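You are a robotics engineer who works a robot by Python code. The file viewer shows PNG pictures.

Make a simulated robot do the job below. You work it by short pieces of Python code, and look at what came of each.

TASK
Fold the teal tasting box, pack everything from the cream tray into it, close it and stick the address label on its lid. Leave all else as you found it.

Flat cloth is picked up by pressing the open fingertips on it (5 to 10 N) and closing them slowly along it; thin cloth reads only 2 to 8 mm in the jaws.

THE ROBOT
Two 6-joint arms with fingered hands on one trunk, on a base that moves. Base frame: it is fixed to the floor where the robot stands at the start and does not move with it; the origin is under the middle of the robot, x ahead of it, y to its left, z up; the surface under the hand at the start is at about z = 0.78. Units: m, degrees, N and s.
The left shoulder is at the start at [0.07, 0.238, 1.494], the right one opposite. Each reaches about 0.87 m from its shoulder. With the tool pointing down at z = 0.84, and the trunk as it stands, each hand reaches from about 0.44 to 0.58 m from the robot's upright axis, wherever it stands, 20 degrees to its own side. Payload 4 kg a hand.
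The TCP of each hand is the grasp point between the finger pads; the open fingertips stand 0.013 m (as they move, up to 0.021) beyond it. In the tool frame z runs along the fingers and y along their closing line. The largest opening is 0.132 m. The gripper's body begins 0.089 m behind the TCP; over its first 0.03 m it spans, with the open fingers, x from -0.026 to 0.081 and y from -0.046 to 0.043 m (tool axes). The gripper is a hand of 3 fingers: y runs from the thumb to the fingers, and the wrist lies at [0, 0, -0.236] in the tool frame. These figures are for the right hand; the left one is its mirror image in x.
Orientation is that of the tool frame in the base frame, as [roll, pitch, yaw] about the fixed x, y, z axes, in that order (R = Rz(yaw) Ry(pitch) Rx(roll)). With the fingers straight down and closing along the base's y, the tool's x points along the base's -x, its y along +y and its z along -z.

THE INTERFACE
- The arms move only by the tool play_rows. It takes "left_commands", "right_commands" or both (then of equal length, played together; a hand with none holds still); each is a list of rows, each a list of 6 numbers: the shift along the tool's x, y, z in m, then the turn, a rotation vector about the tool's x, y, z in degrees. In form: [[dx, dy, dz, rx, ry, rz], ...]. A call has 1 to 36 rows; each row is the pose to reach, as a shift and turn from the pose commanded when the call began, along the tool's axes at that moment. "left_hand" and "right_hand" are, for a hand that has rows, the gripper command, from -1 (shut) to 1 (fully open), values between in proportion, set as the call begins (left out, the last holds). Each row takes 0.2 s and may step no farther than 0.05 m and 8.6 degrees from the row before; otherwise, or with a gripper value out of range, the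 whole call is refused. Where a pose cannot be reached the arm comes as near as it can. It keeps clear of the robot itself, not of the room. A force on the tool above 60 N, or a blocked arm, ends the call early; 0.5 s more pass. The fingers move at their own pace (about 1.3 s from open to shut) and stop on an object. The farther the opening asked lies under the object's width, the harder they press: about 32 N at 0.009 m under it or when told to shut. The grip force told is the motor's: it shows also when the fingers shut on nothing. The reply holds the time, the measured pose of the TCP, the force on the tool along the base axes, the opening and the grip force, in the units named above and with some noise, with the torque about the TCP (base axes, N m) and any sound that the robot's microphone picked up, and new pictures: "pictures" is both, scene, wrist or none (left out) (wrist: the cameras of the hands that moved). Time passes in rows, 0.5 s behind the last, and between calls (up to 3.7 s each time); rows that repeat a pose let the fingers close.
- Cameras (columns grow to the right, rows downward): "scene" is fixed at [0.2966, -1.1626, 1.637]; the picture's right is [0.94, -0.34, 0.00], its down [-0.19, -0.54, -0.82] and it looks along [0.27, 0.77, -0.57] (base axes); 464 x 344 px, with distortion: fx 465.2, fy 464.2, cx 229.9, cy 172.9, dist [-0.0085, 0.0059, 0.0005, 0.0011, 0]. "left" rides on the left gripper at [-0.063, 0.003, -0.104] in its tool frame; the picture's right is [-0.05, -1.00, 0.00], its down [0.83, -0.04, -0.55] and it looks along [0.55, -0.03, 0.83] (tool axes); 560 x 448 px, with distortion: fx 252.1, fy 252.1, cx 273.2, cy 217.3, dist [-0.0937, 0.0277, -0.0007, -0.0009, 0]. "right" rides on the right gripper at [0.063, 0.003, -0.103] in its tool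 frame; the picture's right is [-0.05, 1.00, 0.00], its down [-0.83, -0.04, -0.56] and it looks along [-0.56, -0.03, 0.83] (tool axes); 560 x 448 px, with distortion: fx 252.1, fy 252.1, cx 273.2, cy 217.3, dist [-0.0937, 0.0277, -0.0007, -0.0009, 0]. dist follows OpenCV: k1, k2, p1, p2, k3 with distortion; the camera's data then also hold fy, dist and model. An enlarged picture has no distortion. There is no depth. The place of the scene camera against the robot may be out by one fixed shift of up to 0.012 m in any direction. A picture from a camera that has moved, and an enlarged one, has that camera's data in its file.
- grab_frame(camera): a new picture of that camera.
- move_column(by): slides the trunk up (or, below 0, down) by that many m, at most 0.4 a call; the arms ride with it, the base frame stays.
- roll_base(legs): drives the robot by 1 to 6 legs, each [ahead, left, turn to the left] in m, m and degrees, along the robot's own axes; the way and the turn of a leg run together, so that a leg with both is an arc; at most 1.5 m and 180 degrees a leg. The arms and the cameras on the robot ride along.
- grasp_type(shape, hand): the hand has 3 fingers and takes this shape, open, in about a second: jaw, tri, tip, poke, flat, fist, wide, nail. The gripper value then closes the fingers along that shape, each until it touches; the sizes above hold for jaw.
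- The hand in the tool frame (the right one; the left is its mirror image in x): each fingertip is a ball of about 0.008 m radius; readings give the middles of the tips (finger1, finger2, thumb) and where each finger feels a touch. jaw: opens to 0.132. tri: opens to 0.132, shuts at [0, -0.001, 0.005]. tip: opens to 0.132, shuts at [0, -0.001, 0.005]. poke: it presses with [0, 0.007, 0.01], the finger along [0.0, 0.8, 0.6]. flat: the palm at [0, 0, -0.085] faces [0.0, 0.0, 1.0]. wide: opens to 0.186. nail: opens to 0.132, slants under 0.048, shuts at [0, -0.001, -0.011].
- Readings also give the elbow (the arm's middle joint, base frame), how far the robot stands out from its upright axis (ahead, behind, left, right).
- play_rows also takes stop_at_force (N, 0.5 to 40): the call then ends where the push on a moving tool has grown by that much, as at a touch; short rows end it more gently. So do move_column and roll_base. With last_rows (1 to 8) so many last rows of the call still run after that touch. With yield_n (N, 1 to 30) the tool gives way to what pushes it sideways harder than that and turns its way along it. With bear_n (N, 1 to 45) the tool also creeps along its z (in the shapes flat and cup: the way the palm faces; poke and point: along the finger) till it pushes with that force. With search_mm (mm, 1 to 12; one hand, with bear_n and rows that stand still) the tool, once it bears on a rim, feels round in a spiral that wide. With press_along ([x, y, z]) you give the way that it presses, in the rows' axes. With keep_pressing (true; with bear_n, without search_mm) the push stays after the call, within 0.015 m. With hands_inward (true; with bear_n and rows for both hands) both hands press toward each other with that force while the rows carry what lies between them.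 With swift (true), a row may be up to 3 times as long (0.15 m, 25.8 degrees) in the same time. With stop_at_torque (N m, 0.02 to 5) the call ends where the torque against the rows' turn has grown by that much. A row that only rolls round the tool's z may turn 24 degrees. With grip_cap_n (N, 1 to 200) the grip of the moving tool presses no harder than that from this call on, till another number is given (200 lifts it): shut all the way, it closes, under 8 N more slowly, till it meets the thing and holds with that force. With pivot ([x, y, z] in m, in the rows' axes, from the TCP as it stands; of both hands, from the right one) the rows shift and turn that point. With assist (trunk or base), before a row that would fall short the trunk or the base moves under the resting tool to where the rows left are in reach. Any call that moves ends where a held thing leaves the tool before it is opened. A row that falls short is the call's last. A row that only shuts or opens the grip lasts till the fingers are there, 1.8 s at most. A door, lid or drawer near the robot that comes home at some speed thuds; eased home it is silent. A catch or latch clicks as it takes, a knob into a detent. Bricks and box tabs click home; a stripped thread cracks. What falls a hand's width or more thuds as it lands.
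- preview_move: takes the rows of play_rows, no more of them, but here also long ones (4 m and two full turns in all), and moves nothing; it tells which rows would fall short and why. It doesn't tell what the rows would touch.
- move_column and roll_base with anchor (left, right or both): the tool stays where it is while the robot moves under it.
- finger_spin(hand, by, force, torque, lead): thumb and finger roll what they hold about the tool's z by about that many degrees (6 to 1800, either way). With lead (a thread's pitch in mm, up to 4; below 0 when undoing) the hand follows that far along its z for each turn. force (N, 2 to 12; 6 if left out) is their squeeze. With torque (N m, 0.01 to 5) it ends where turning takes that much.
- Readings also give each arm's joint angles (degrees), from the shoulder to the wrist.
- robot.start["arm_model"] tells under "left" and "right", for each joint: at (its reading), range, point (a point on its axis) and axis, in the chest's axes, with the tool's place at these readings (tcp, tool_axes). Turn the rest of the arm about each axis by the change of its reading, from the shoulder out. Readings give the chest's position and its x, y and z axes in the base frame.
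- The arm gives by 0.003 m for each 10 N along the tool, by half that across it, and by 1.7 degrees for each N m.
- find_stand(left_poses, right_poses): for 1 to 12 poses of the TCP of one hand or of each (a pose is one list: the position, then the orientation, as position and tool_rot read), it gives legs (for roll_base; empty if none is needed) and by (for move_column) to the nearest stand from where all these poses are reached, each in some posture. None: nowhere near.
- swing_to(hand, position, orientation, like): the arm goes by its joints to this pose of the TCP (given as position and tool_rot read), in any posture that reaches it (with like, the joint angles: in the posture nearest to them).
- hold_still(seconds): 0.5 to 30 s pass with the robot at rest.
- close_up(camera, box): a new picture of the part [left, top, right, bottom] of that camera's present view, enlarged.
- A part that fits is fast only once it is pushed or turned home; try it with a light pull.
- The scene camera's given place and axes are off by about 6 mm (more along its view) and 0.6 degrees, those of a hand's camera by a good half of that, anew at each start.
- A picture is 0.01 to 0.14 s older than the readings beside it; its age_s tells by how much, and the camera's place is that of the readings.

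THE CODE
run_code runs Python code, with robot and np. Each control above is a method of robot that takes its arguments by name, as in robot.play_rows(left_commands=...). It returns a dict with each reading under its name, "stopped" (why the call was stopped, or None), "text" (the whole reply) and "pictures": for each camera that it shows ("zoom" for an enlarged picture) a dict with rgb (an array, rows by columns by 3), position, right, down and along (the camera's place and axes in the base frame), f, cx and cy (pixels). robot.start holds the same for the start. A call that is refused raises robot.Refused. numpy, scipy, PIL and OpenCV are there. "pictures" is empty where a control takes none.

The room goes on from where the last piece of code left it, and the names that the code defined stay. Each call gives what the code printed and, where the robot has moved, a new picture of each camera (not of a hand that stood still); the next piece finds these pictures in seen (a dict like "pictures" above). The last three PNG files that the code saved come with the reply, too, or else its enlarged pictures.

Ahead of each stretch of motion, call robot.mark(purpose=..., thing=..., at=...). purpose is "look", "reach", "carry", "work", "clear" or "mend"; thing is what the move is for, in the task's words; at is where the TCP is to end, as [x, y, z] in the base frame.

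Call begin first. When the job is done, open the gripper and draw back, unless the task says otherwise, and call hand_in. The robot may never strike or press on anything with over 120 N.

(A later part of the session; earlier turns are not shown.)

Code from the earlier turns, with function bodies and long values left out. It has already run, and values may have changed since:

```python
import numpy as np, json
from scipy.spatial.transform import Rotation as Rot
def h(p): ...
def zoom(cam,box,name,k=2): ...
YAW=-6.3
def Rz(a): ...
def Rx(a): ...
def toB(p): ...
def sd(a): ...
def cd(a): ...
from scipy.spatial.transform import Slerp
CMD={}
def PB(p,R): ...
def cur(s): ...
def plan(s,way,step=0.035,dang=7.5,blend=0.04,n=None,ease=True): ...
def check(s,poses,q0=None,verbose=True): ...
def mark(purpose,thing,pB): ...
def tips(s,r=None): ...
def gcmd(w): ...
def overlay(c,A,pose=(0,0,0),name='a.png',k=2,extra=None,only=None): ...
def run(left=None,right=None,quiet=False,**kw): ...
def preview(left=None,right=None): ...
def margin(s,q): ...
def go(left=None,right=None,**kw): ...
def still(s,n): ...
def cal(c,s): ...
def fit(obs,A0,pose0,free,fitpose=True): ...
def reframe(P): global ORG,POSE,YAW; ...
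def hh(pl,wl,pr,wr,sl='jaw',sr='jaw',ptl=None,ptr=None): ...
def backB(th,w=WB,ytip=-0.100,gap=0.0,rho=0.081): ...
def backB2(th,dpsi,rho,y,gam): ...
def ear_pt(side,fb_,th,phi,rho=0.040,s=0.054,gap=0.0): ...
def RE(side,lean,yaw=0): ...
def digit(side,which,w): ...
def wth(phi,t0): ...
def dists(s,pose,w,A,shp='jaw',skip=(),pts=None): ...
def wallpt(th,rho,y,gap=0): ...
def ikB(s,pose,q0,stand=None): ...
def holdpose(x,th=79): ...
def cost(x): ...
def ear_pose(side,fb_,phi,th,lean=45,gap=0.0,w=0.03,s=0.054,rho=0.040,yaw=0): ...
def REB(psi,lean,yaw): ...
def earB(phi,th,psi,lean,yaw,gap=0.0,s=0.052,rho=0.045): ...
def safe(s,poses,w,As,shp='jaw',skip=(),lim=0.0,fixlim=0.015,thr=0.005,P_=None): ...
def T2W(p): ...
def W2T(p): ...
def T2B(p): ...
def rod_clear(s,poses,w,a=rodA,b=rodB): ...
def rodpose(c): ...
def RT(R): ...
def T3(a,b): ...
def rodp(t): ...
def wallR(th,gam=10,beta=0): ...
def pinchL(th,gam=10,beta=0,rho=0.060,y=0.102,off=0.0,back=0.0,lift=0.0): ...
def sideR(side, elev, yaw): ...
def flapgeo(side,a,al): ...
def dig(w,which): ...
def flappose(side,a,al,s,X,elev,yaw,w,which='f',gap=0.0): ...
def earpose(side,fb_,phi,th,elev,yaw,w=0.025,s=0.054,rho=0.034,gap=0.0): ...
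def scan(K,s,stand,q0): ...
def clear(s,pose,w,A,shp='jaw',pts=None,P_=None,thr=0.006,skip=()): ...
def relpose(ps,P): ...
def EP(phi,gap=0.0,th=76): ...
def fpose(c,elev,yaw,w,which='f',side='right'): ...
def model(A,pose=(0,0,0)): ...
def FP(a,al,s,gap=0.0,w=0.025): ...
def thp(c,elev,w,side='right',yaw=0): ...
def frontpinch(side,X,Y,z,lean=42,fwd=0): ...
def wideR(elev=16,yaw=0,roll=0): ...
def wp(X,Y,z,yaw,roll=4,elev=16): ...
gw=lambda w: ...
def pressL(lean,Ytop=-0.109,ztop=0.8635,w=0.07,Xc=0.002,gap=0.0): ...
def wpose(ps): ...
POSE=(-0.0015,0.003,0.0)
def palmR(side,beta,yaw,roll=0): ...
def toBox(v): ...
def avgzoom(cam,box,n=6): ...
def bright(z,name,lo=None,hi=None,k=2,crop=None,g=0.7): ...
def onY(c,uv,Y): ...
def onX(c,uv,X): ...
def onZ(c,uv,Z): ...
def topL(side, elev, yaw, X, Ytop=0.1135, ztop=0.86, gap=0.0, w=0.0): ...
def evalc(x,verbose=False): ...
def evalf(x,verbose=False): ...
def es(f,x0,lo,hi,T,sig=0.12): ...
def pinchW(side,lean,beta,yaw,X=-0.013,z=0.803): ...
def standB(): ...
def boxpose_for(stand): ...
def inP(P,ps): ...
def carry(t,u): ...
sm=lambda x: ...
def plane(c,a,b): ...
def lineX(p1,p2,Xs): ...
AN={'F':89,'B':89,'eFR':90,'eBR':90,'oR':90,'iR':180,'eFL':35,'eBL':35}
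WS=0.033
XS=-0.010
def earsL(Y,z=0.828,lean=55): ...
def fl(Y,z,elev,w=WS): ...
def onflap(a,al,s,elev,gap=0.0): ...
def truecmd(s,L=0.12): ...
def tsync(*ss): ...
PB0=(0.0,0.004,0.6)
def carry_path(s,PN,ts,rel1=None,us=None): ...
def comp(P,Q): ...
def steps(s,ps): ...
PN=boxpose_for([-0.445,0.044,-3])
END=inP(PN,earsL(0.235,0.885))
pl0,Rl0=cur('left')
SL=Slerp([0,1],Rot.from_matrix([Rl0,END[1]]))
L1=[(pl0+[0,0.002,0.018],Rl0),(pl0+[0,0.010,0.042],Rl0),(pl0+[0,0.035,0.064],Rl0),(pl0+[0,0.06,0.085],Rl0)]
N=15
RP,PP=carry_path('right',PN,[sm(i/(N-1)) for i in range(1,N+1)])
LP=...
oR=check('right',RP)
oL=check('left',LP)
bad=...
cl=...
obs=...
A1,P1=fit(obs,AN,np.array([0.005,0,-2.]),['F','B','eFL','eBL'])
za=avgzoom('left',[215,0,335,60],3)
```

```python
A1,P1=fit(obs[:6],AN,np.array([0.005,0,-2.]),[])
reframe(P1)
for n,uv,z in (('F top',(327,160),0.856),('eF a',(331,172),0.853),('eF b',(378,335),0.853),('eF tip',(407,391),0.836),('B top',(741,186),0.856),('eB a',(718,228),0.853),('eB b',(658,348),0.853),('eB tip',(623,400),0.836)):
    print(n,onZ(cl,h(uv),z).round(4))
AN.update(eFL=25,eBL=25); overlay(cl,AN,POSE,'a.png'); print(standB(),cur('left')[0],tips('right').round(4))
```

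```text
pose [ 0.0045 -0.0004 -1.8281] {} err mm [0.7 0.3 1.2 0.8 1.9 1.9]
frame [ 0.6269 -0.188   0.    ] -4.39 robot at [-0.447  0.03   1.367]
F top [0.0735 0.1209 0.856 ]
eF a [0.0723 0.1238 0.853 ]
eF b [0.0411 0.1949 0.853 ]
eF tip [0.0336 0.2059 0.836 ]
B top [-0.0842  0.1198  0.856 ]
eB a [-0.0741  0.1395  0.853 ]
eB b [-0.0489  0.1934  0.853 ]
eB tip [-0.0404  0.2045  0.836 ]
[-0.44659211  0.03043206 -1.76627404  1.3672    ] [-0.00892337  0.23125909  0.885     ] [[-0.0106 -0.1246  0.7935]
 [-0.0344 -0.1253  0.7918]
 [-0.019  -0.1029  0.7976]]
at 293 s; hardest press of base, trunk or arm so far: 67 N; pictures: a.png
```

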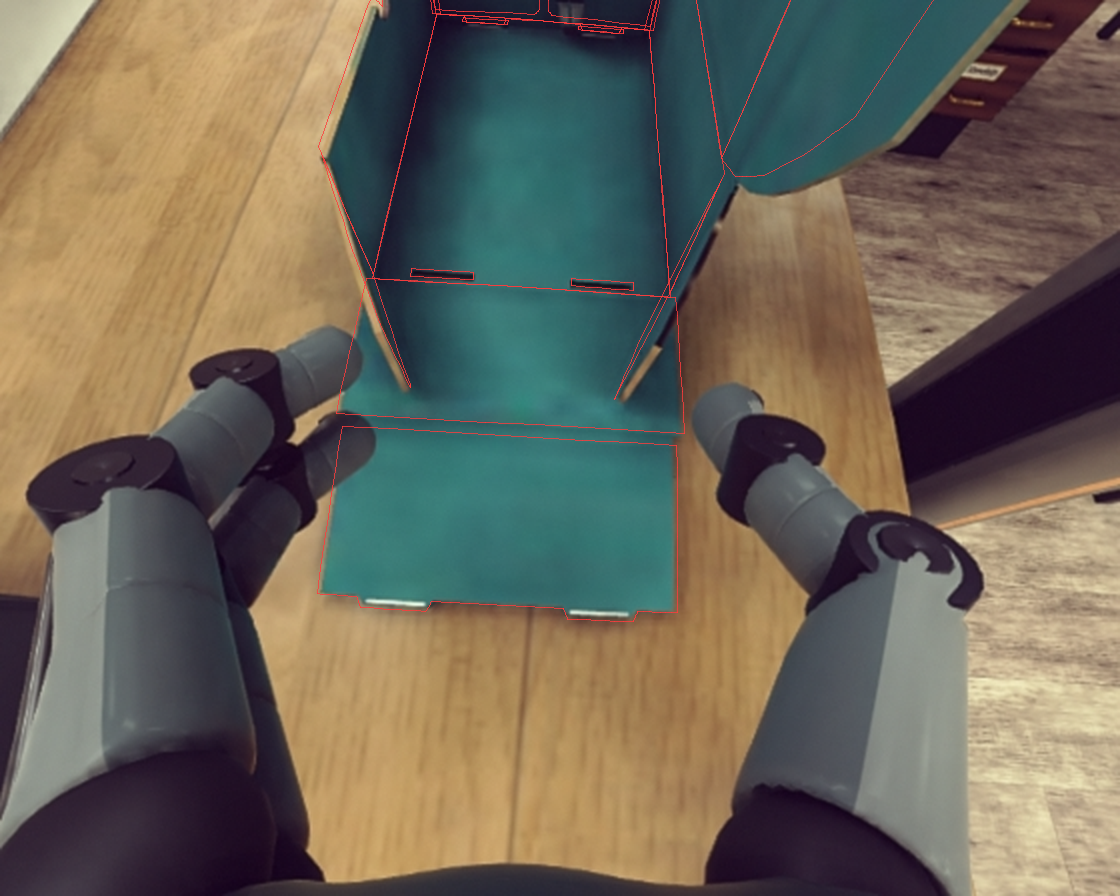

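```python
AN.update(B=85.5,F=89.5)
def earsL(Y,z=0.826,lean=55): return np.array([-0.0015,Y,z]),RE('left',lean)
LP=plan('left',[earsL(0.212,0.835),earsL(0.188)],step=0.02,blend=0.015)
ok=safe('left',LP,0.106,AN,thr=0.008)
LP2=[earsL(Y) for Y in np.linspace(0.188,0.062,12)]; o=check('left',LP2)
for ps_,(q,pt) in zip(LP2,o): 
    c=clear('left',ps_,0.082,AN,'jaw',pt,None,0.012,skip=('eFL','eBL'))
    if c: print(ps_[0].round(3),c)
if ok:
    mark('reach','teal tasting box: left ears',LP[-1][0])
    r=go(left=LP,left_hand=gw(0.107),grip_cap_n=30); print(tips('left').round(4))
```

```text
left rows 5 min margin 25.1 err 0.0000 jump 5 end q [  8.  16.  67.  71. -86. -14.]
    3 m26.2 {} {'fctip-eFL': 5.4}
    4 m25.1 {} {'fctip-eFL': 1.9, 'fc0-eFL': 5.7, 'thtip-eBL': 5.8}
left rows 12 min margin 9.5 err 0.0000 jump 13 end q [  7.   0.  72.  56. -82.  -8.]
[-0.002  0.085  0.826] {'fc2-F': 11.6}
[-0.002  0.073  0.826] {'fc2-F': 11.6, 'fa2-F': 11.1}
[-0.002  0.062  0.826] {'fc2-F': 11.6, 'fa2-F': 10.8}
t 294.4 stopped: None
  left B [-0.0014  0.188   0.8258] z [-0.    -0.82  -0.572] y [ 1.     0.003 -0.005] F [-0.2 -0.2 -0.6] T [-0.05  0.01  0.02] w 0.1054 g 0.1 dev [ 0.0001 -0.     -0.0002]
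  right B [-0.0209 -0.117   0.7984] z [-0.061  0.26  -0.964] y [-0.149 -0.957 -0.249] F [ 1.1  0.1 -0.1] T [-0.01  0.05 -0.02] w 0.0073 g 13.5 dev [-0.0014 -0.0007 -0.    ]
   | right_touch: [[0.0108, 0.001, 0.0043], [-0.0123, 0.005, 0.0069], [0.0015, -0.0075, 0.0036]]
   | left joints allow a turn about the tool's z of: [150.0, -180.0]
   | hardest press of base, trunk or arm so far: 67 N
   | stops so far: 2, the hardest at 71 N
[[ 0.0595  0.1771  0.8324]
 [ 0.0592  0.1904  0.8126]
 [-0.0632  0.1837  0.8235]]
at 294 s; hardest press of base, trunk or arm so far: 67 N; pictures: scene, left
```

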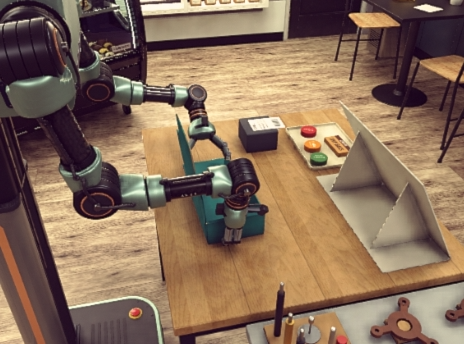

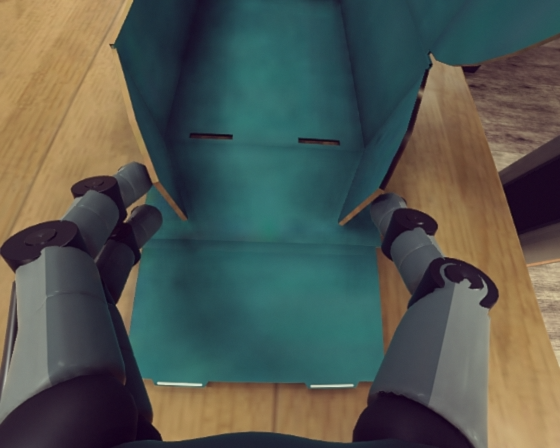

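```python
mark('work','teal tasting box: fold both left ears in',earsL(0.062)[0])
r=go(left=[earsL(0.178),earsL(0.164)],quiet=True)
r=go(left=[earsL(Y) for Y in np.linspace(0.164,0.064,13)[1:]],left_hand=gw(0.081),stop_at_force=14); print(tips('left').round(4))
cl=cal(robot.grab_frame(camera='left')['pictures']['left'],'left'); overlay(cl,dict(AN,eFL=160,eBL=160),POSE,'a.png')
```

```text
t 299.7 stopped: None
  left B [-0.0007  0.0648  0.8265] z [-0.    -0.819 -0.574] y [ 1.     0.003 -0.004] F [-0.3  0.1 -0.2] T [-0.02 -0.03  0.03] w 0.0782 g 0.8 dev [0.0008 0.0008 0.0005]
  right B [-0.0205 -0.1179  0.7991] z [-0.061  0.261 -0.964] y [-0.151 -0.957 -0.249] F [-0.4 -1.7 -0.1] T [-0.08  0.03 -0.06] w 0.0071 g 20.3 dev [-0.0011 -0.0016  0.0007]
   | left_touch: [[-0.0128, 0.0641, -0.0111], -, [-0.0003, -0.057, 0.0058]]
   | right_touch: [[0.011, 0.002, 0.0041], [-0.0118, 0.0048, 0.006], [0.0009, -0.0069, 0.0037]]
   | left joints allow a turn about the tool's z of: [160.0, -180.0]
   | hardest press of base, trunk or arm so far: 67 N
   | stops so far: 2, the hardest at 71 N
[[ 0.0461  0.0539  0.8331]
 [ 0.0471  0.0682  0.8138]
 [-0.0484  0.0616  0.8244]]
at 300 s; hardest press of base, trunk or arm so far: 67 N; pictures: scene, left, a.png
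```

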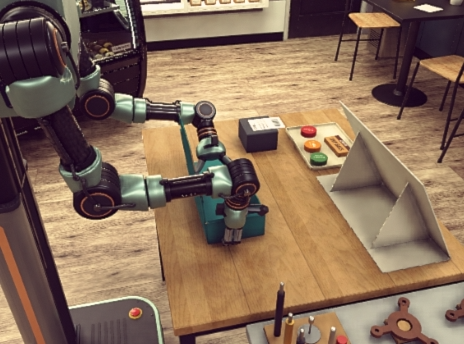

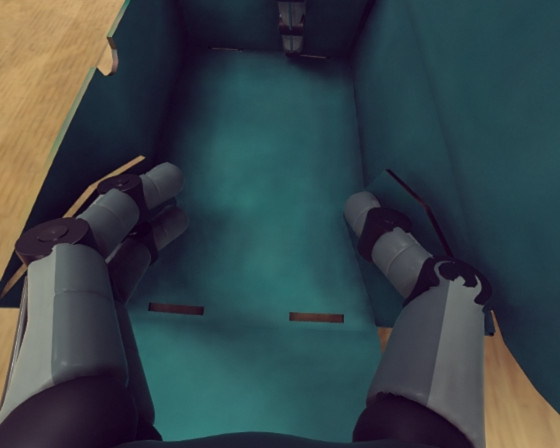

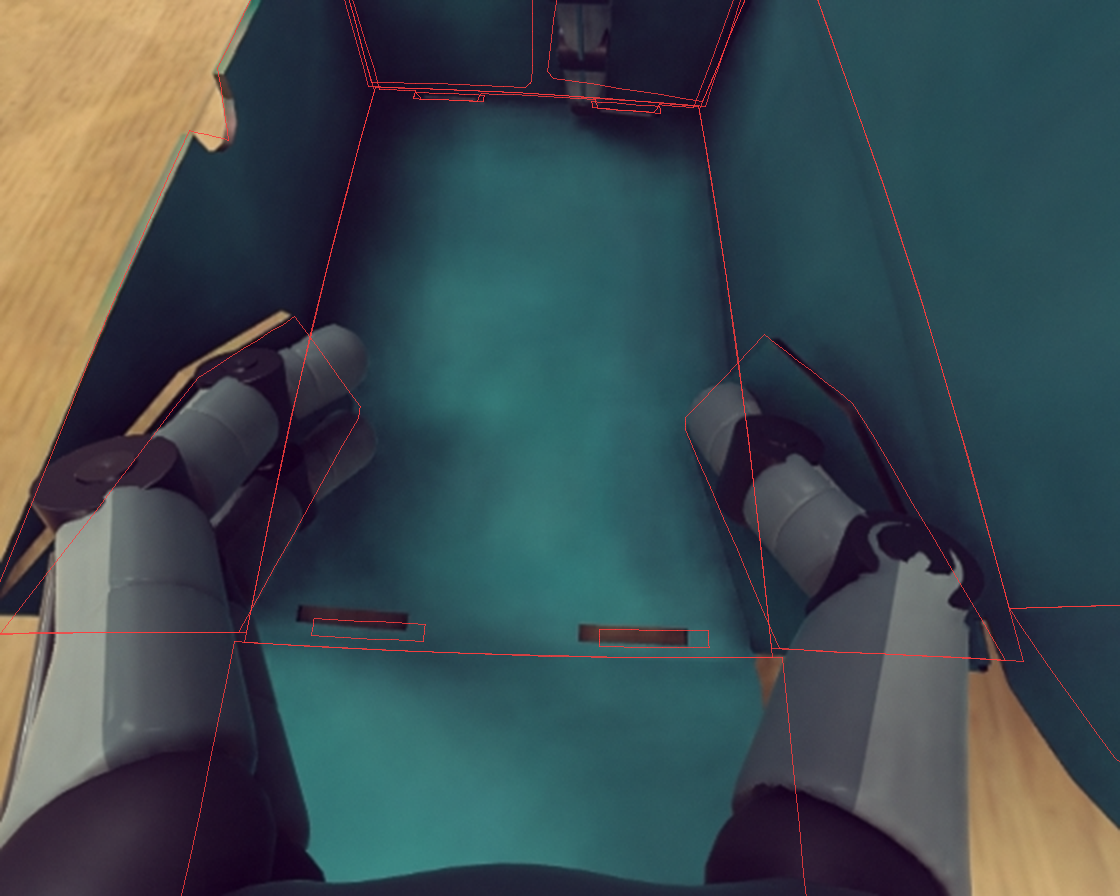

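```python
def eL(Y,z=0.826,X=0.001): return np.array([X,Y,z]),RE('left',55)
LP=plan('left',[eL(0.165),eL(0.225,0.85,0.0)],step=0.024,blend=0.02)
mark('clear','teal tasting box: left ears',LP[-1][0])
r=go(left=LP)
cl=cal(robot.grab_frame(camera='left')['pictures']['left'],'left'); overlay(cl,dict(AN,eFL=80,eBL=80),POSE,'a.png')
```

```text
t 301.2 stopped: stopped in row 6 (left hand): the held thing left the tool; the commanded pose is now the measured one
  left B [-0.0009  0.1394  0.8278] z [-0.    -0.819 -0.574] y [ 1.     0.003 -0.004] F [0.4 1.3 0.8] T [-0.02 -0.01  0.01] w 0.0805 g 0.0 dev [0. 0. 0.]
  right B [-0.0206 -0.1182  0.7991] z [-0.061  0.262 -0.963] y [-0.149 -0.956 -0.251] F [-0.5  1.5 -0.2] T [-0.02  0.01 -0.01] w 0.0073 g 14.1 dev [-0.0011 -0.0019  0.0007]
   | right_touch: [[0.0108, 0.0011, 0.005], [-0.0112, 0.005, 0.0063], [0.0007, -0.0067, 0.0034]]
   | left joints allow a turn about the tool's z of: [160.0, -180.0]
   | hardest press of base, trunk or arm so far: 67 N
   | stops so far: 2, the hardest at 71 N
   | stopped in row 6 (left hand): the held thing left the tool; the commanded pose is now the measured one
at 301 s; hardest press of base, trunk or arm so far: 67 N; pictures: scene, left, a.png
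```

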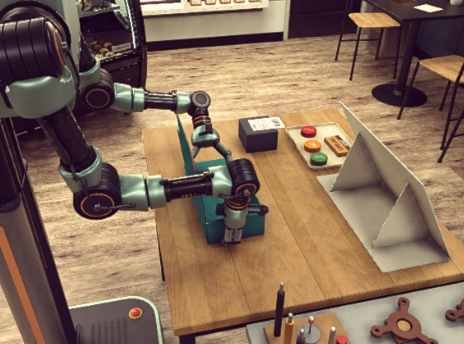

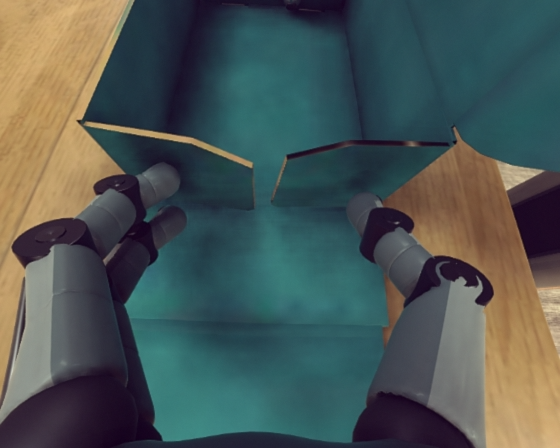

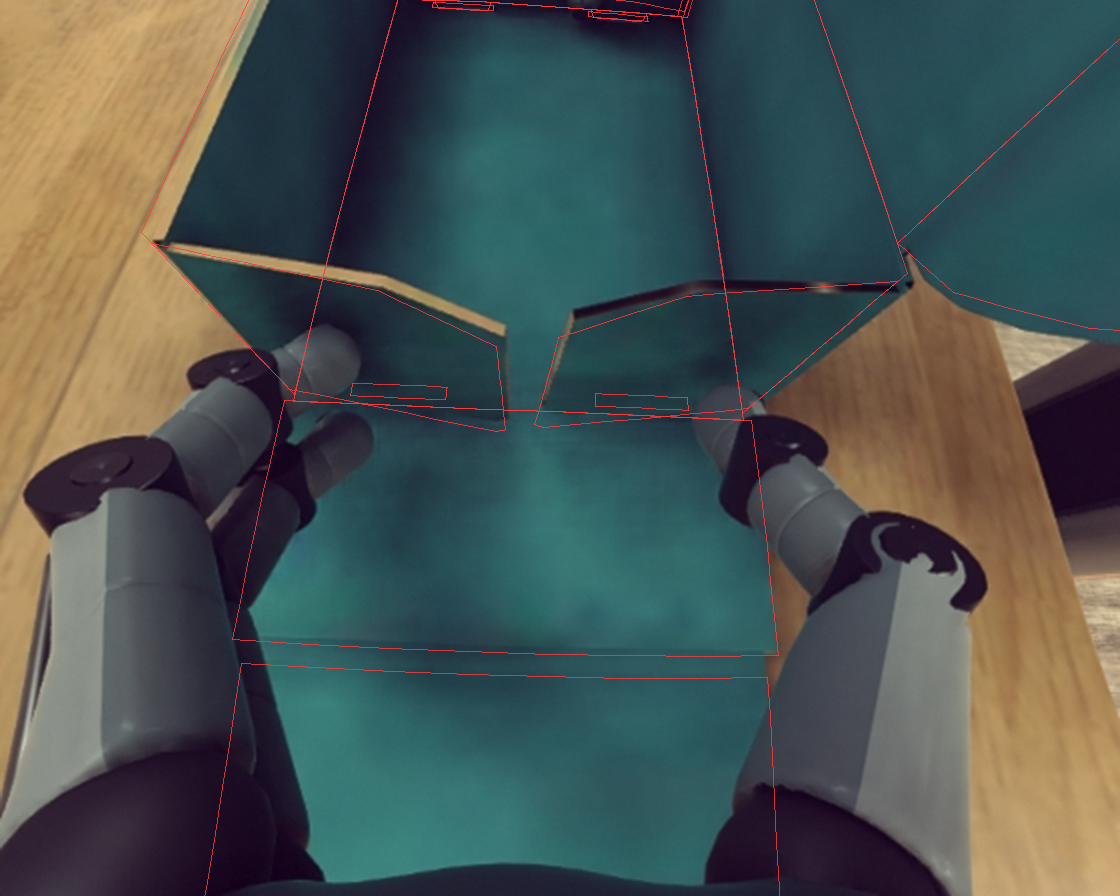

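```python
obs=[(cl,h((152,243)),'F',1),(cl,h((912,284)),'B',1)]
AN.update(eFL=83,eBL=83); POSE=(0.0005,-0.001,-0.4)
tsync()
pl0,Rl0=cur('left'); SC=fl(0.315,0.806,34); SL=Slerp([0,1],Rot.from_matrix([Rl0,SC[1]]))
pr0,Rr0=cur('right'); FPn=frontpinch('right',0.0765,-0.043,0.838,42); SR=Slerp([0,1],Rot.from_matrix([Rr0,FPn[1]]))
print(np.degrees(Rot.from_matrix(Rr0.T@FPn[1]).magnitude()),np.degrees(Rot.from_matrix(Rl0.T@SC[1]).magnitude()))
RP=plan('right',[(pr0+[0,0.001,0.088],Rr0),(np.array([0.03,-0.085,0.905]),SR(0.5).as_matrix()),(FPn[0]+[0,-0.012,0.055],FPn[1]),FPn],step=0.032,dang=8,blend=0.02)
N=len(RP)
LP=plan('left',[(pl0+[0,0.06,0.025],Rl0),(np.array([-0.005,0.27,0.868]),SL(0.6).as_matrix()),SC],n=N,blend=0.03)
print(N,steps('left',LP),steps('right',RP))
okL=safe('left',LP,[max(0.033,0.08-0.006*i) for i in range(N)],AN,thr=0.008)
okR=safe('right',RP,[min(0.03,0.009+0.012*i) for i in range(N)],AN,thr=0.006,skip=('eFR','eBR'),lim=-0.004)
print(okL,okR,preview(LP,RP)['text'][:300])
```

```text
102.10859271319646 89.74820024306953
19 (np.float64(0.027), np.float64(5.8)) (np.float64(0.031), np.float64(7.6))
left rows 19 min margin 21.4 err 0.0000 jump 5 end q [ 11.  28.  54.  82. -91.  65.]
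right rows 19 min margin 1.0 err 0.0000 jump 8 end q [ 23.  -3.  59.  40. -85.  -5.]
    0 m2.6 {} {'fctip-oR': 1.5, 'fatip-oR': -1.5, 'fatip-iR': 4.5, 'thtip-iR': 1.1, 'th0-iR': 1.9, 'th1-iR': 0.6}
    1 m1.9 {} {'fatip-oR': 4.0}
    2 m1.2 {} {}
    3 m1.0 {} {}
    4 m1.2 {} {}
True True every row is in reach
left fingertips at the last pose, as now bent (base frame): [[0.654, 0.14, 0.786], [0.63, 0.141, 0.786], [0.638, 0.087, 0.867]]
right fingertips at the last pose, as now bent (base frame): [[0.708, -0.226, 0.844], [0.71, -0.243, 0.826], [0.687, -0.232, 0.834]]
at 301 s; hardest press of base, trunk or arm so far: 67 N; pictures: scene
```

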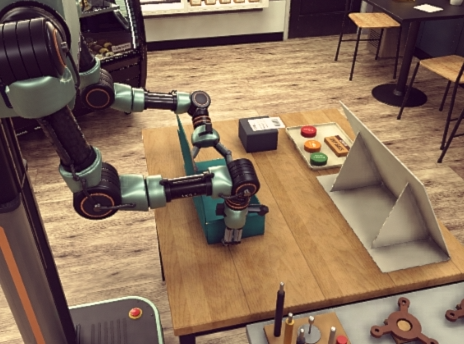

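```python
mark('reach','teal tasting box: front wall (right hand, to hold it) and left flap end (left hand)',FPn[0])
r=go(left=LP+[LP[-1]],right=[(pr0+[0,0,0.001],Rr0)]+RP,left_hand=gw(0.033),right_hand=gcmd(0.032)); print(tips('left').round(4),tips('right').round(4))
cl=cal(robot.grab_frame(camera='left')['pictures']['left'],'left'); overlay(cl,AN,POSE,'a.png')
cr=cal(robot.grab_frame(camera='right')['pictures']['right'],'right'); overlay(cr,AN,POSE,'b.png')
```

```text
t 305.5 stopped: None
  left B [-0.0092  0.3069  0.8297] z [-0.002 -0.831 -0.556] y [ 0.004  0.556 -0.831] F [-0.8  0.4  0.3] T [-0.01 -0.01  0.  ] w 0.032 g 0.0 dev [0.0008 0.0015 0.0006]
  right B [ 0.0771 -0.0429  0.8383] z [ 0.002  0.668 -0.744] y [ 1.    -0.004 -0.001] F [ 0.6  0.3 -0.3] T [0.02 0.02 0.01] w 0.033 g 0.1 dev [0.0006 0.0001 0.0003]
   | left joints allow a turn about the tool's z of: [230.0, -100.0]
   | right joints allow a turn about the tool's z of: [170.0, -160.0]
   | hardest press of base, trunk or arm so far: 67 N
   | stops so far: 2, the hardest at 71 N
[[ 0.0032  0.3161  0.8062]
 [-0.0207  0.3161  0.8065]
 [-0.0092  0.2892  0.8482]] [[ 0.1015 -0.03    0.8427]
 [ 0.1009 -0.0492  0.8261]
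 [ 0.0517 -0.0402  0.8354]]
at 306 s; hardest press of base, trunk or arm so far: 67 N; pictures: scene, right, left, a.png, b.png
```

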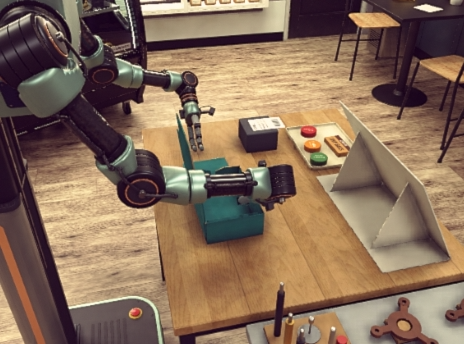

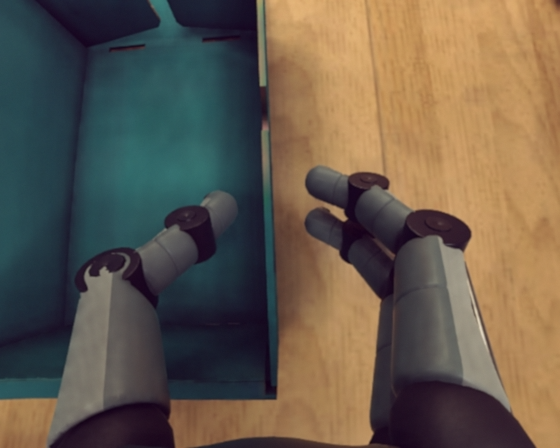

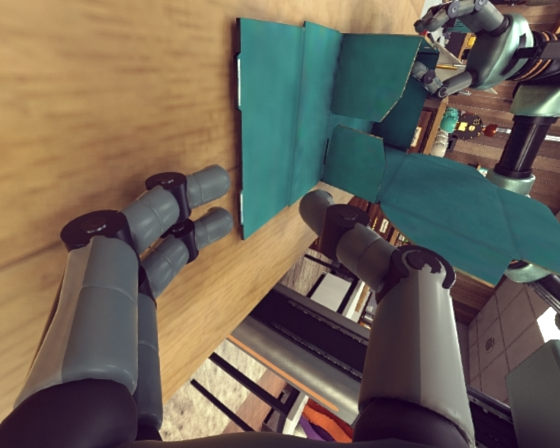

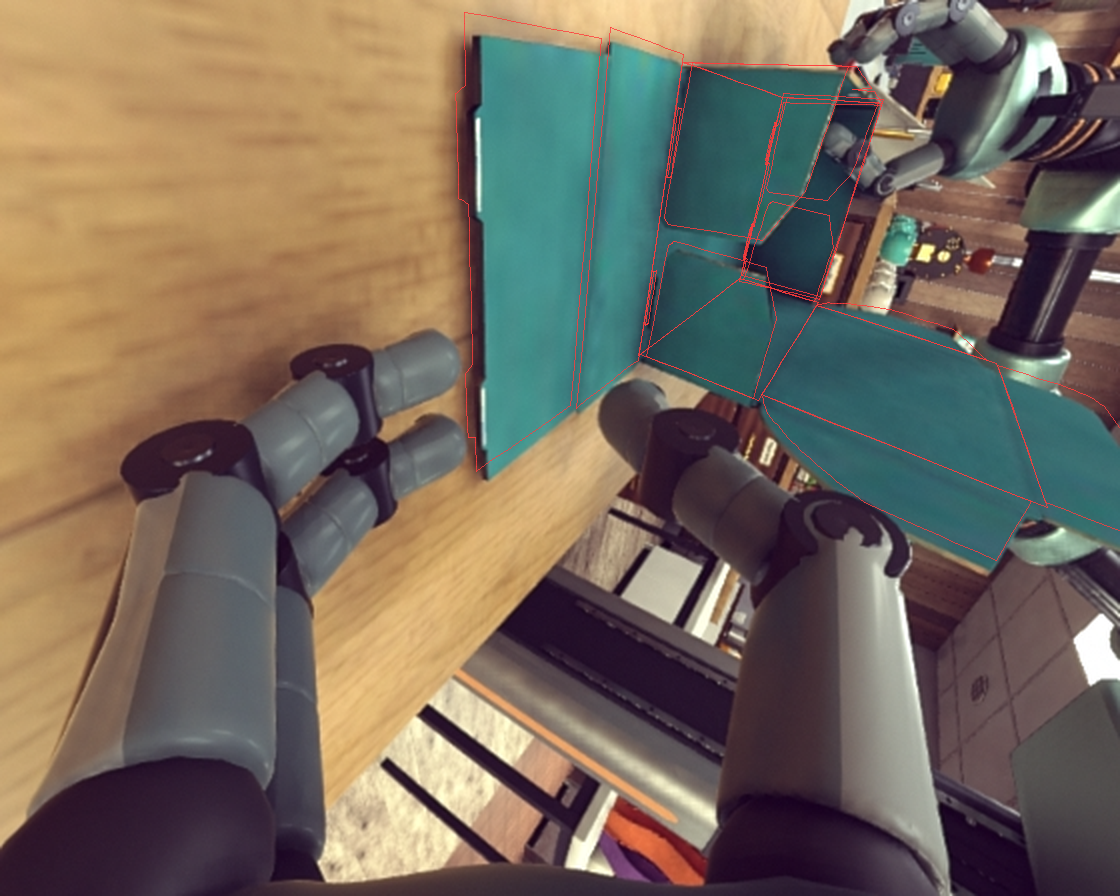

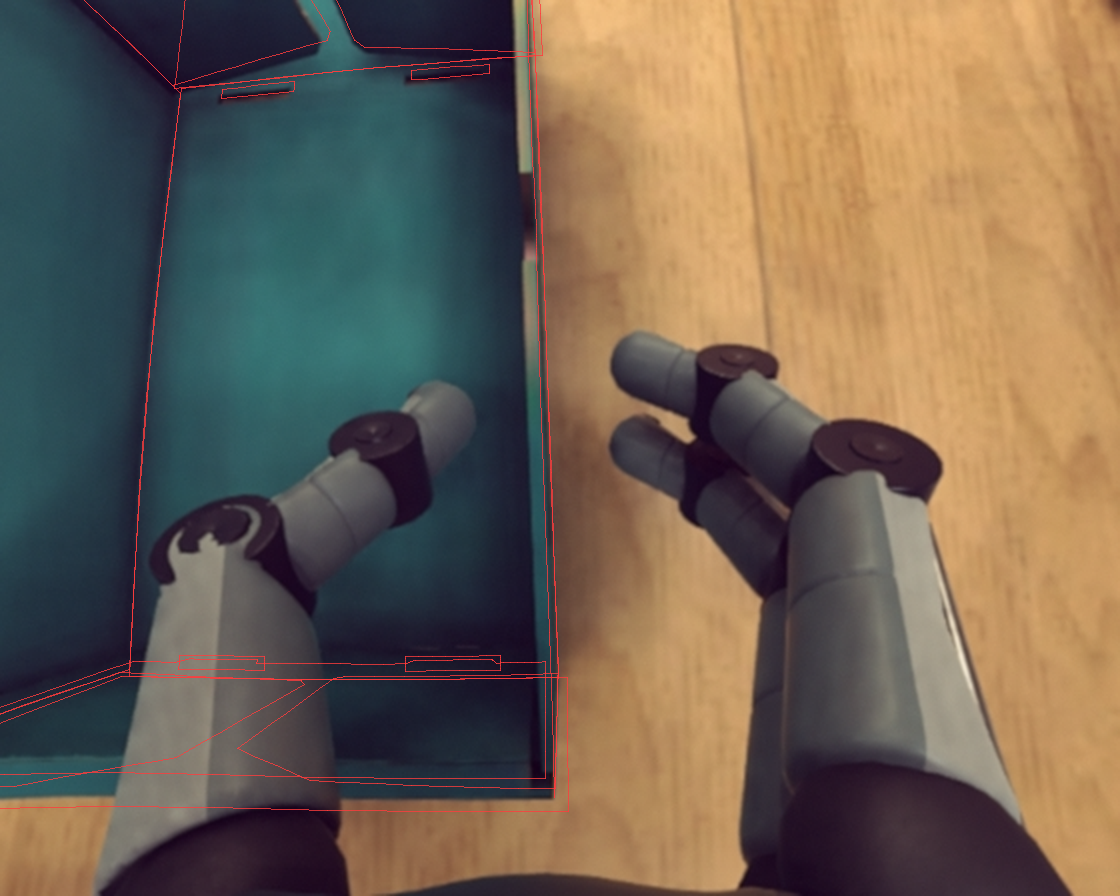

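```python
pr0,Rr0=cur('right'); pr0=pr0+[-0.0015,0,0]
mark('work','teal tasting box: hold the front wall and tip the box to lift the left flap',pr0+[0,0.012,0.01])
r=go(right=[(pr0,Rr0)]*4,right_hand=-1,grip_cap_n=30)
HOLD0=cur('right')
def tipped(ang,dY):
    c=np.array([0,-0.12,0.780]); return c+Rx(ang)@(HOLD0[0]-c)+[0,dY,0.0005],Rx(ang)@HOLD0[1]
RP=[tipped(8*t,0.02*t) for t in (0.1,0.35,0.65,0.9,1)]
print(safe('right',RP[-1:],0.003,dict(AN,roll=-8),skip=('-F',),P_=(0,0.02,0),thr=0.015))
print(model(dict(AN,roll=-8))['iL'][1],model(dict(AN,roll=8))['iL'][1])
if r['right_finger_force']>15:
    r=go(right=RP)
cl=cal(robot.grab_frame(camera='left')['pictures']['left'],'left'); overlay(cl,dict(AN,roll=-8),(0,0.02,0),'a.png')
```

```text
t 306.8 stopped: None
  left B [-0.0092  0.307   0.8297] z [-0.001 -0.831 -0.556] y [ 0.005  0.556 -0.831] F [-0.   0.2 -0.5] T [ 0.   -0.03  0.02] w 0.032 g 0.2 dev [0.0008 0.0016 0.0006]
  right B [ 0.0759 -0.043   0.8394] z [ 0.003  0.668 -0.744] y [ 1.    -0.006 -0.001] F [-0.6  0.1 -0.1] T [-0.01  0.02  0.01] w 0.0024 g 0.1 dev [ 0.0009 -0.      0.0014]
   | left_mean force: [0.18, -0.19, 0.0]
   | right_mean force: [-0.22, -0.02, 0.18]
   | right_touch: [-, -, [-0.0007, -0.0011, 0.0038]]
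   | right joints allow a turn about the tool's z of: [170.0, -160.0]
   | hardest press of base, trunk or arm so far: 67 N
   | stops so far: 2, the hardest at 71 N
right rows 1 min margin 10.6 err 0.0000 jump 10 end q [ 24.  -1.  56.  49. -84.  -9.]
True
[0.072      0.26731486 0.83705026] [0.072      0.2704007  0.76147927]
at 307 s; hardest press of base, trunk or arm so far: 67 N; pictures: scene, right, a.png
```

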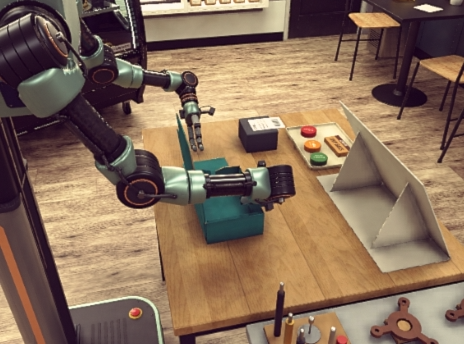

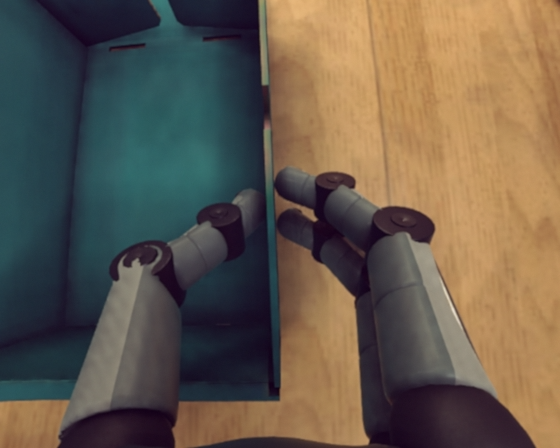

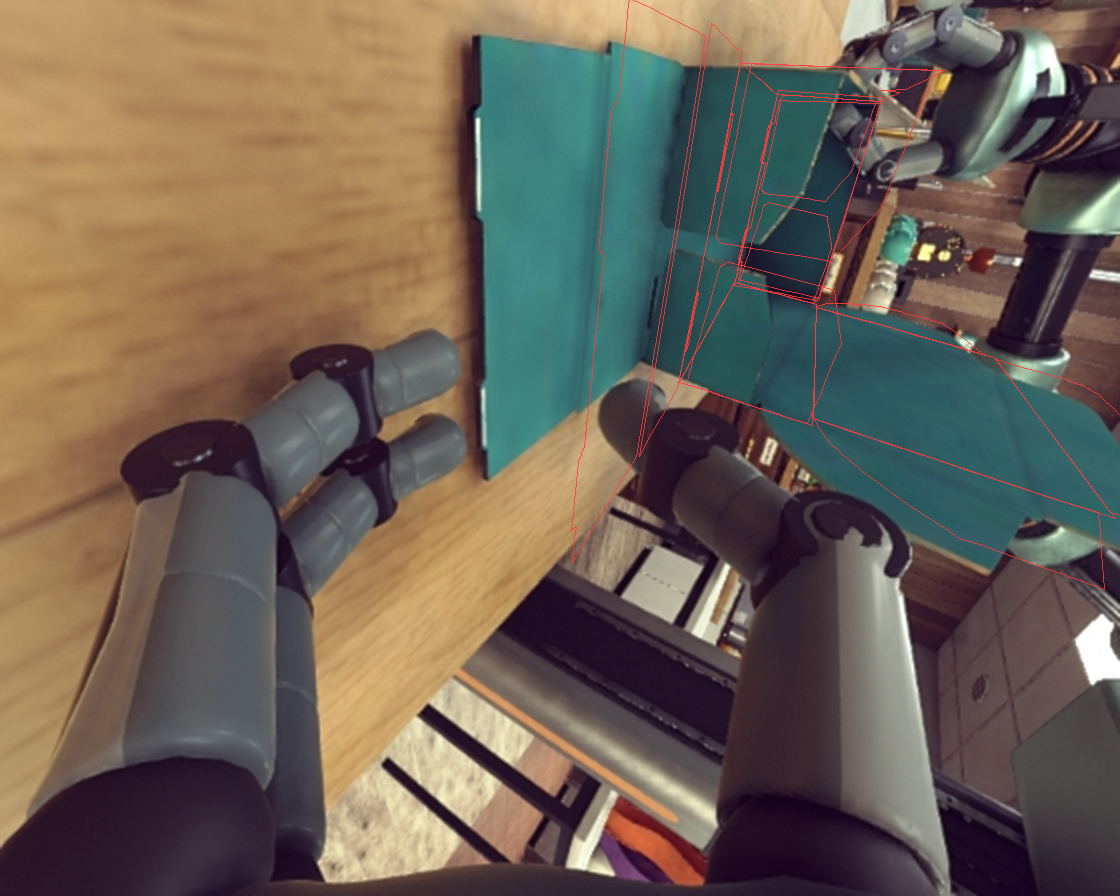

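```python
r=run(right=still('right',2),right_hand=-1,quiet=True); print(r['right_finger_force'],r['right_width'])
if r['right_finger_force']>15:
    r=go(right=RP)
cl=cal(robot.grab_frame(camera='left')['pictures']['left'],'left'); overlay(cl,dict(AN,roll=-8),(0,0.02,0),'a.png',only=['iL','oL','F','B'])
```

```text
30.2 0.0002
t 309.1 stopped: None
  left B [-0.0093  0.307   0.8297] z [-0.001 -0.831 -0.556] y [ 0.005  0.556 -0.831] F [ 0.1 -1.1  0.3] T [-0.03  0.02  0.01] w 0.032 g 0.0 dev [0.0007 0.0016 0.0006]
  right B [ 0.074  -0.0322  0.85  ] z [-0.002  0.766 -0.643] y [ 1.     0.001 -0.002] F [ 0.1 -0.2 -0.9] T [-0.09 -0.07  0.  ] w 0.0002 g 29.9 dev [-0.001  -0.0004  0.0013]
   | right_touch: [[0.012, 0.0015, 0.004], [-0.0126, 0.0025, 0.0042], [-0.0001, -0.0008, 0.0029]]
   | right joints allow a turn about the tool's z of: [180.0, -160.0]
   | hardest press of base, trunk or arm so far: 67 N
   | stops so far: 2, the hardest at 71 N
at 309 s; hardest press of base, trunk or arm so far: 67 N; pictures: scene, right, a.png
```

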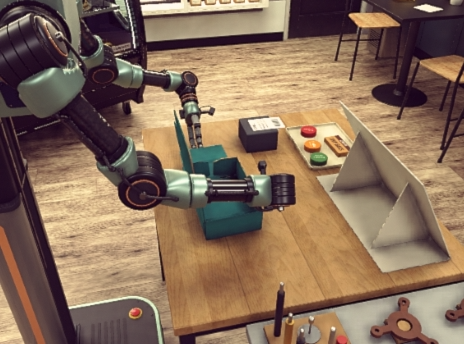

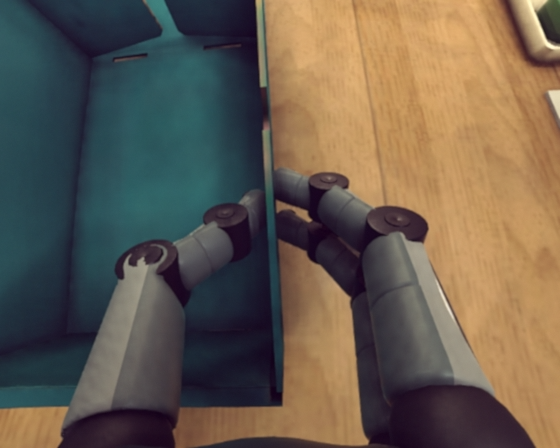

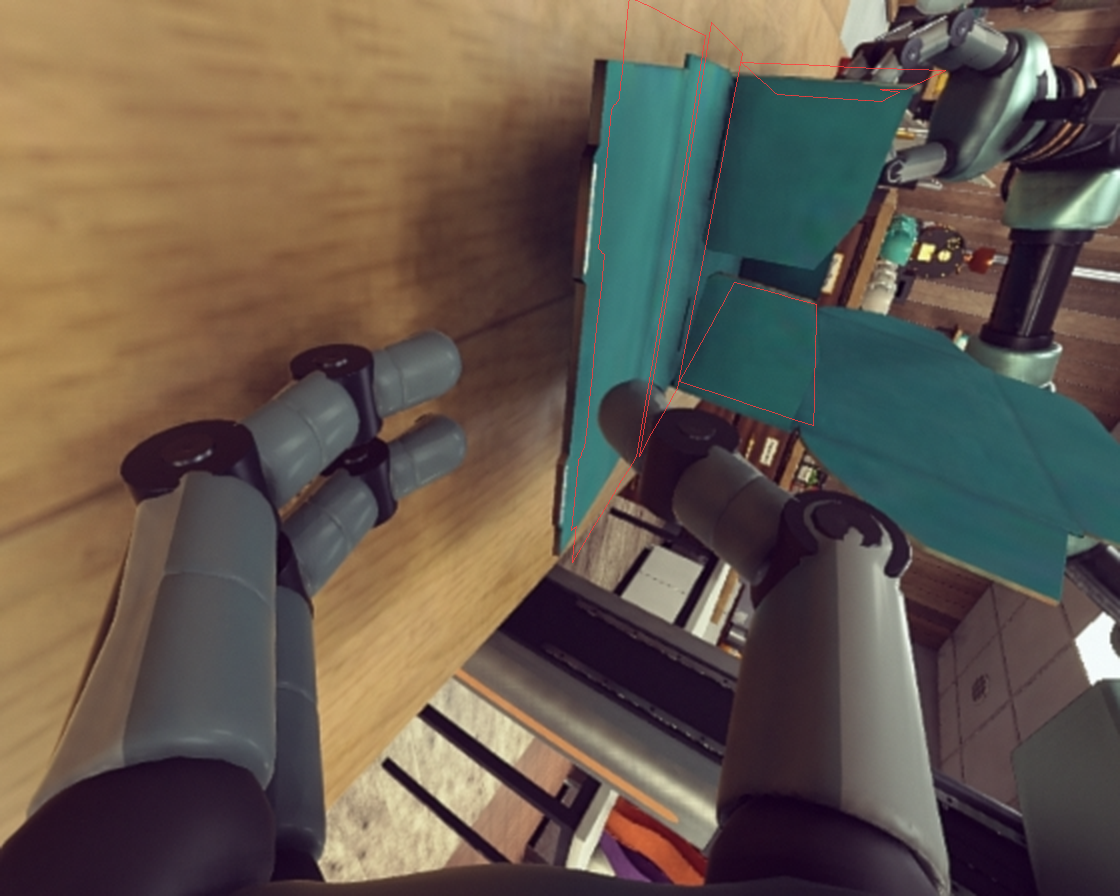

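```python
cr=cal(robot.grab_frame(camera='right')['pictures']['right'],'right')
obs=[(cl,h((608,60)),'iL',1),(cl,h((560,554)),'iL',10),(cl,h((730,73)),'oL',0),(cl,h((672,385)),'oL',3),(cl,h((697,56)),'oL',1),(cr,(113,59),'slotL1',1),(cr,(147,54),'slotL1',0),(cr,(203,46),'slotL0',0),(cr,(240,43),'slotL0',1)]
A1,P1=fit(obs,dict(AN,roll=-7.,oL=0.,iL=0.),np.array([0,0.02,0.]),['roll','oL'])
print(model(A1,P1)['iL'][[1,5,6,10]].round(4), tips('left').round(4))
```

```text
pose [-0.0018  0.015   1.4551] {'roll': -7.0, 'oL': 0.2} err mm [1.8 2.7 2.1 2.6 1.9 2.3 1.1 1.6 2. ]
[[ 0.0634  0.285   0.8308]
 [ 0.0174  0.2838  0.8308]
 [-0.0346  0.2825  0.8308]
 [-0.0806  0.2813  0.8308]] [[ 0.0031  0.3162  0.8062]
 [-0.0208  0.3162  0.8065]
 [-0.0093  0.2893  0.8482]]
at 309 s; hardest press of base, trunk or arm so far: 67 N; pictures: none, as the robot has not moved
```

```python
RD=[tipped(8*t,0.02) for t in (0.85,0.55,0.25,0.03)]; RD+=[(tipped(0,0.02)[0]-[0,0,d],tipped(0,0.02)[1]) for d in (0.004,0.007)]
RDw=[PB(*a) for a in RD]
reframe((-0.0018,0.017,1.3)); RD=[(toB(p),Rz(YAW).T@R) for p,R in RDw]
def arcf(psi,rad,elev,off=0.0095):
    c=np.array([XS,0.1185,0.7815])+rad*np.array([0,cd(psi),sd(psi)])+off*np.array([0,sd(psi),-cd(psi)])
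    return fl(c[1],c[2],elev)
LP=[fl(0.288,0.807,34),fl(0.268,0.808,33.5),fl(0.251,0.809,33),arcf(17,0.130,32),arcf(20,0.126,30.5),arcf(24,0.121,28.5),arcf(29,0.118,26),arcf(36,0.116,22.5),arcf(44,0.1155,18.5),arcf(52,0.115,14.5),arcf(58,0.115,11.5)]
RP=still('right',2)+RD; RP+=[RP[-1]]*(len(LP)-len(RP))
print(cur('left')[0],[a[0].round(3) for a in LP[:5]],steps('left',LP),steps('right',RP),standB())
As=[dict(AN,roll=-7,oL=0,iL=0)]*3+[dict(AN,oL=a-0.1*a,iL=0.32*a) for a in (17,20,24,29,36,44,52,58)]
ok=safe('left',LP,WS,As,thr=0.006,lim=-0.003); print(ok)
```

```text
frame [ 0.6264 -0.1709  0.    ] -3.09 robot at [-0.443  0.025  1.367]
[-0.00165384  0.28855675  0.82910739] [array([-0.01 ,  0.278,  0.83 ]), array([-0.01 ,  0.259,  0.831]), array([-0.01 ,  0.242,  0.832]), array([-0.01 ,  0.237,  0.834]), array([-0.01 ,  0.232,  0.839])] (np.float64(0.02), np.float64(4.0)) (np.float64(0.004), np.float64(2.4)) [-0.44282369  0.02450463 -3.06628869  1.3674    ]
left rows 11 min margin 22.2 err 0.0000 jump 5 end q [  6.  21.  63.  99. -93.  70.]
    3 m28.1 {} {'fctip-iL': 3.3, 'fatip-iL': 3.3}
    4 m27.6 {} {'fctip-iL': 3.1, 'fatip-iL': 3.1}
    5 m27.1 {} {'fctip-iL': 2.8, 'fatip-iL': 2.8}
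    6 m26.4 {} {'fctip-iL': 2.5, 'fatip-iL': 2.5}
    7 m25.3 {} {'fctip-iL': 2.2, 'fatip-iL': 2.2}
    8 m24.1 {} {'fctip-iL': 2.1, 'fatip-iL': 2.1}
    9 m23.0 {} {'fctip-iL': 1.9, 'fatip-iL': 1.9}
    10 m22.2 {} {'fctip-iL': 1.8, 'fatip-iL': 1.8, 'thtip-iL': 5.8, 'th0-iL': 4.2}
True
at 309 s; hardest press of base, trunk or arm so far: 67 N; pictures: none, as the robot has not moved
```

```python
LP=LP[:5]+[arcf(24,0.122,28.5),arcf(29,0.1195,26),arcf(36,0.118,22.5),arcf(44,0.118,18.5),arcf(52,0.118,14.5),arcf(58,0.118,11.5)]
mark('work','teal tasting box: raise the left side wall',LP[-1][0])
r=go(left=LP,right=RP); print(tips('left').round(4))
cl=cal(robot.grab_frame(camera='left')['pictures']['left'],'left'); overlay(cl,dict(AN,oL=52,iL=19),POSE,'a.png',only=['iL','oL','F','B'])
cr=cal(robot.grab_frame(camera='right')['pictures']['right'],'right'); overlay(cr,dict(AN,oL=52,iL=19),POSE,'b.png')
zs=cal(zoom('scene',[170,120,290,230],'c.png'),'scene'); overlay(zs,dict(AN,oL=52,iL=19),POSE,'c.png',only=['iL','oL','F','B','oR'])
```

```text
t 311.7 stopped: None
  left B [-0.0106  0.1924  0.9023] z [ 0.001 -0.979 -0.203] y [-0.002  0.203 -0.979] F [-0.1  0.2 -0.3] T [0.04 0.04 0.  ] w 0.032 g 0.1 dev [-0.0006  0.0033  0.0008]
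  right B [ 0.077  -0.0424  0.8367] z [ 0.018  0.67  -0.742] y [ 1.    -0.023  0.004] F [ 0.6  1.3 10.4] T [ 0.03 -0.01 -0.04] w 0.0007 g 29.7 dev [ 0.0012 -0.0007  0.0052]
   | left_touch: [[-0.0169, 0.0231, 0.0141], -, -]
   | right_touch: [[0.0117, 0.0018, 0.0039], [-0.0112, 0.0019, 0.0041], [0.0007, -0.0009, 0.0034]]
   | left joints allow a turn about the tool's z of: [240.0, -100.0]
   | right joints allow a turn about the tool's z of: [170.0, -160.0]
   | hardest press of base, trunk or arm so far: 67 N
   | stops so far: 2, the hardest at 71 N
[[ 0.0013  0.1926  0.8778]
 [-0.0223  0.1921  0.8775]
 [-0.0105  0.183   0.9261]]
at 312 s; hardest press of base, trunk or arm so far: 67 N; pictures: scene, right, left, a.png, b.png, c.png
```

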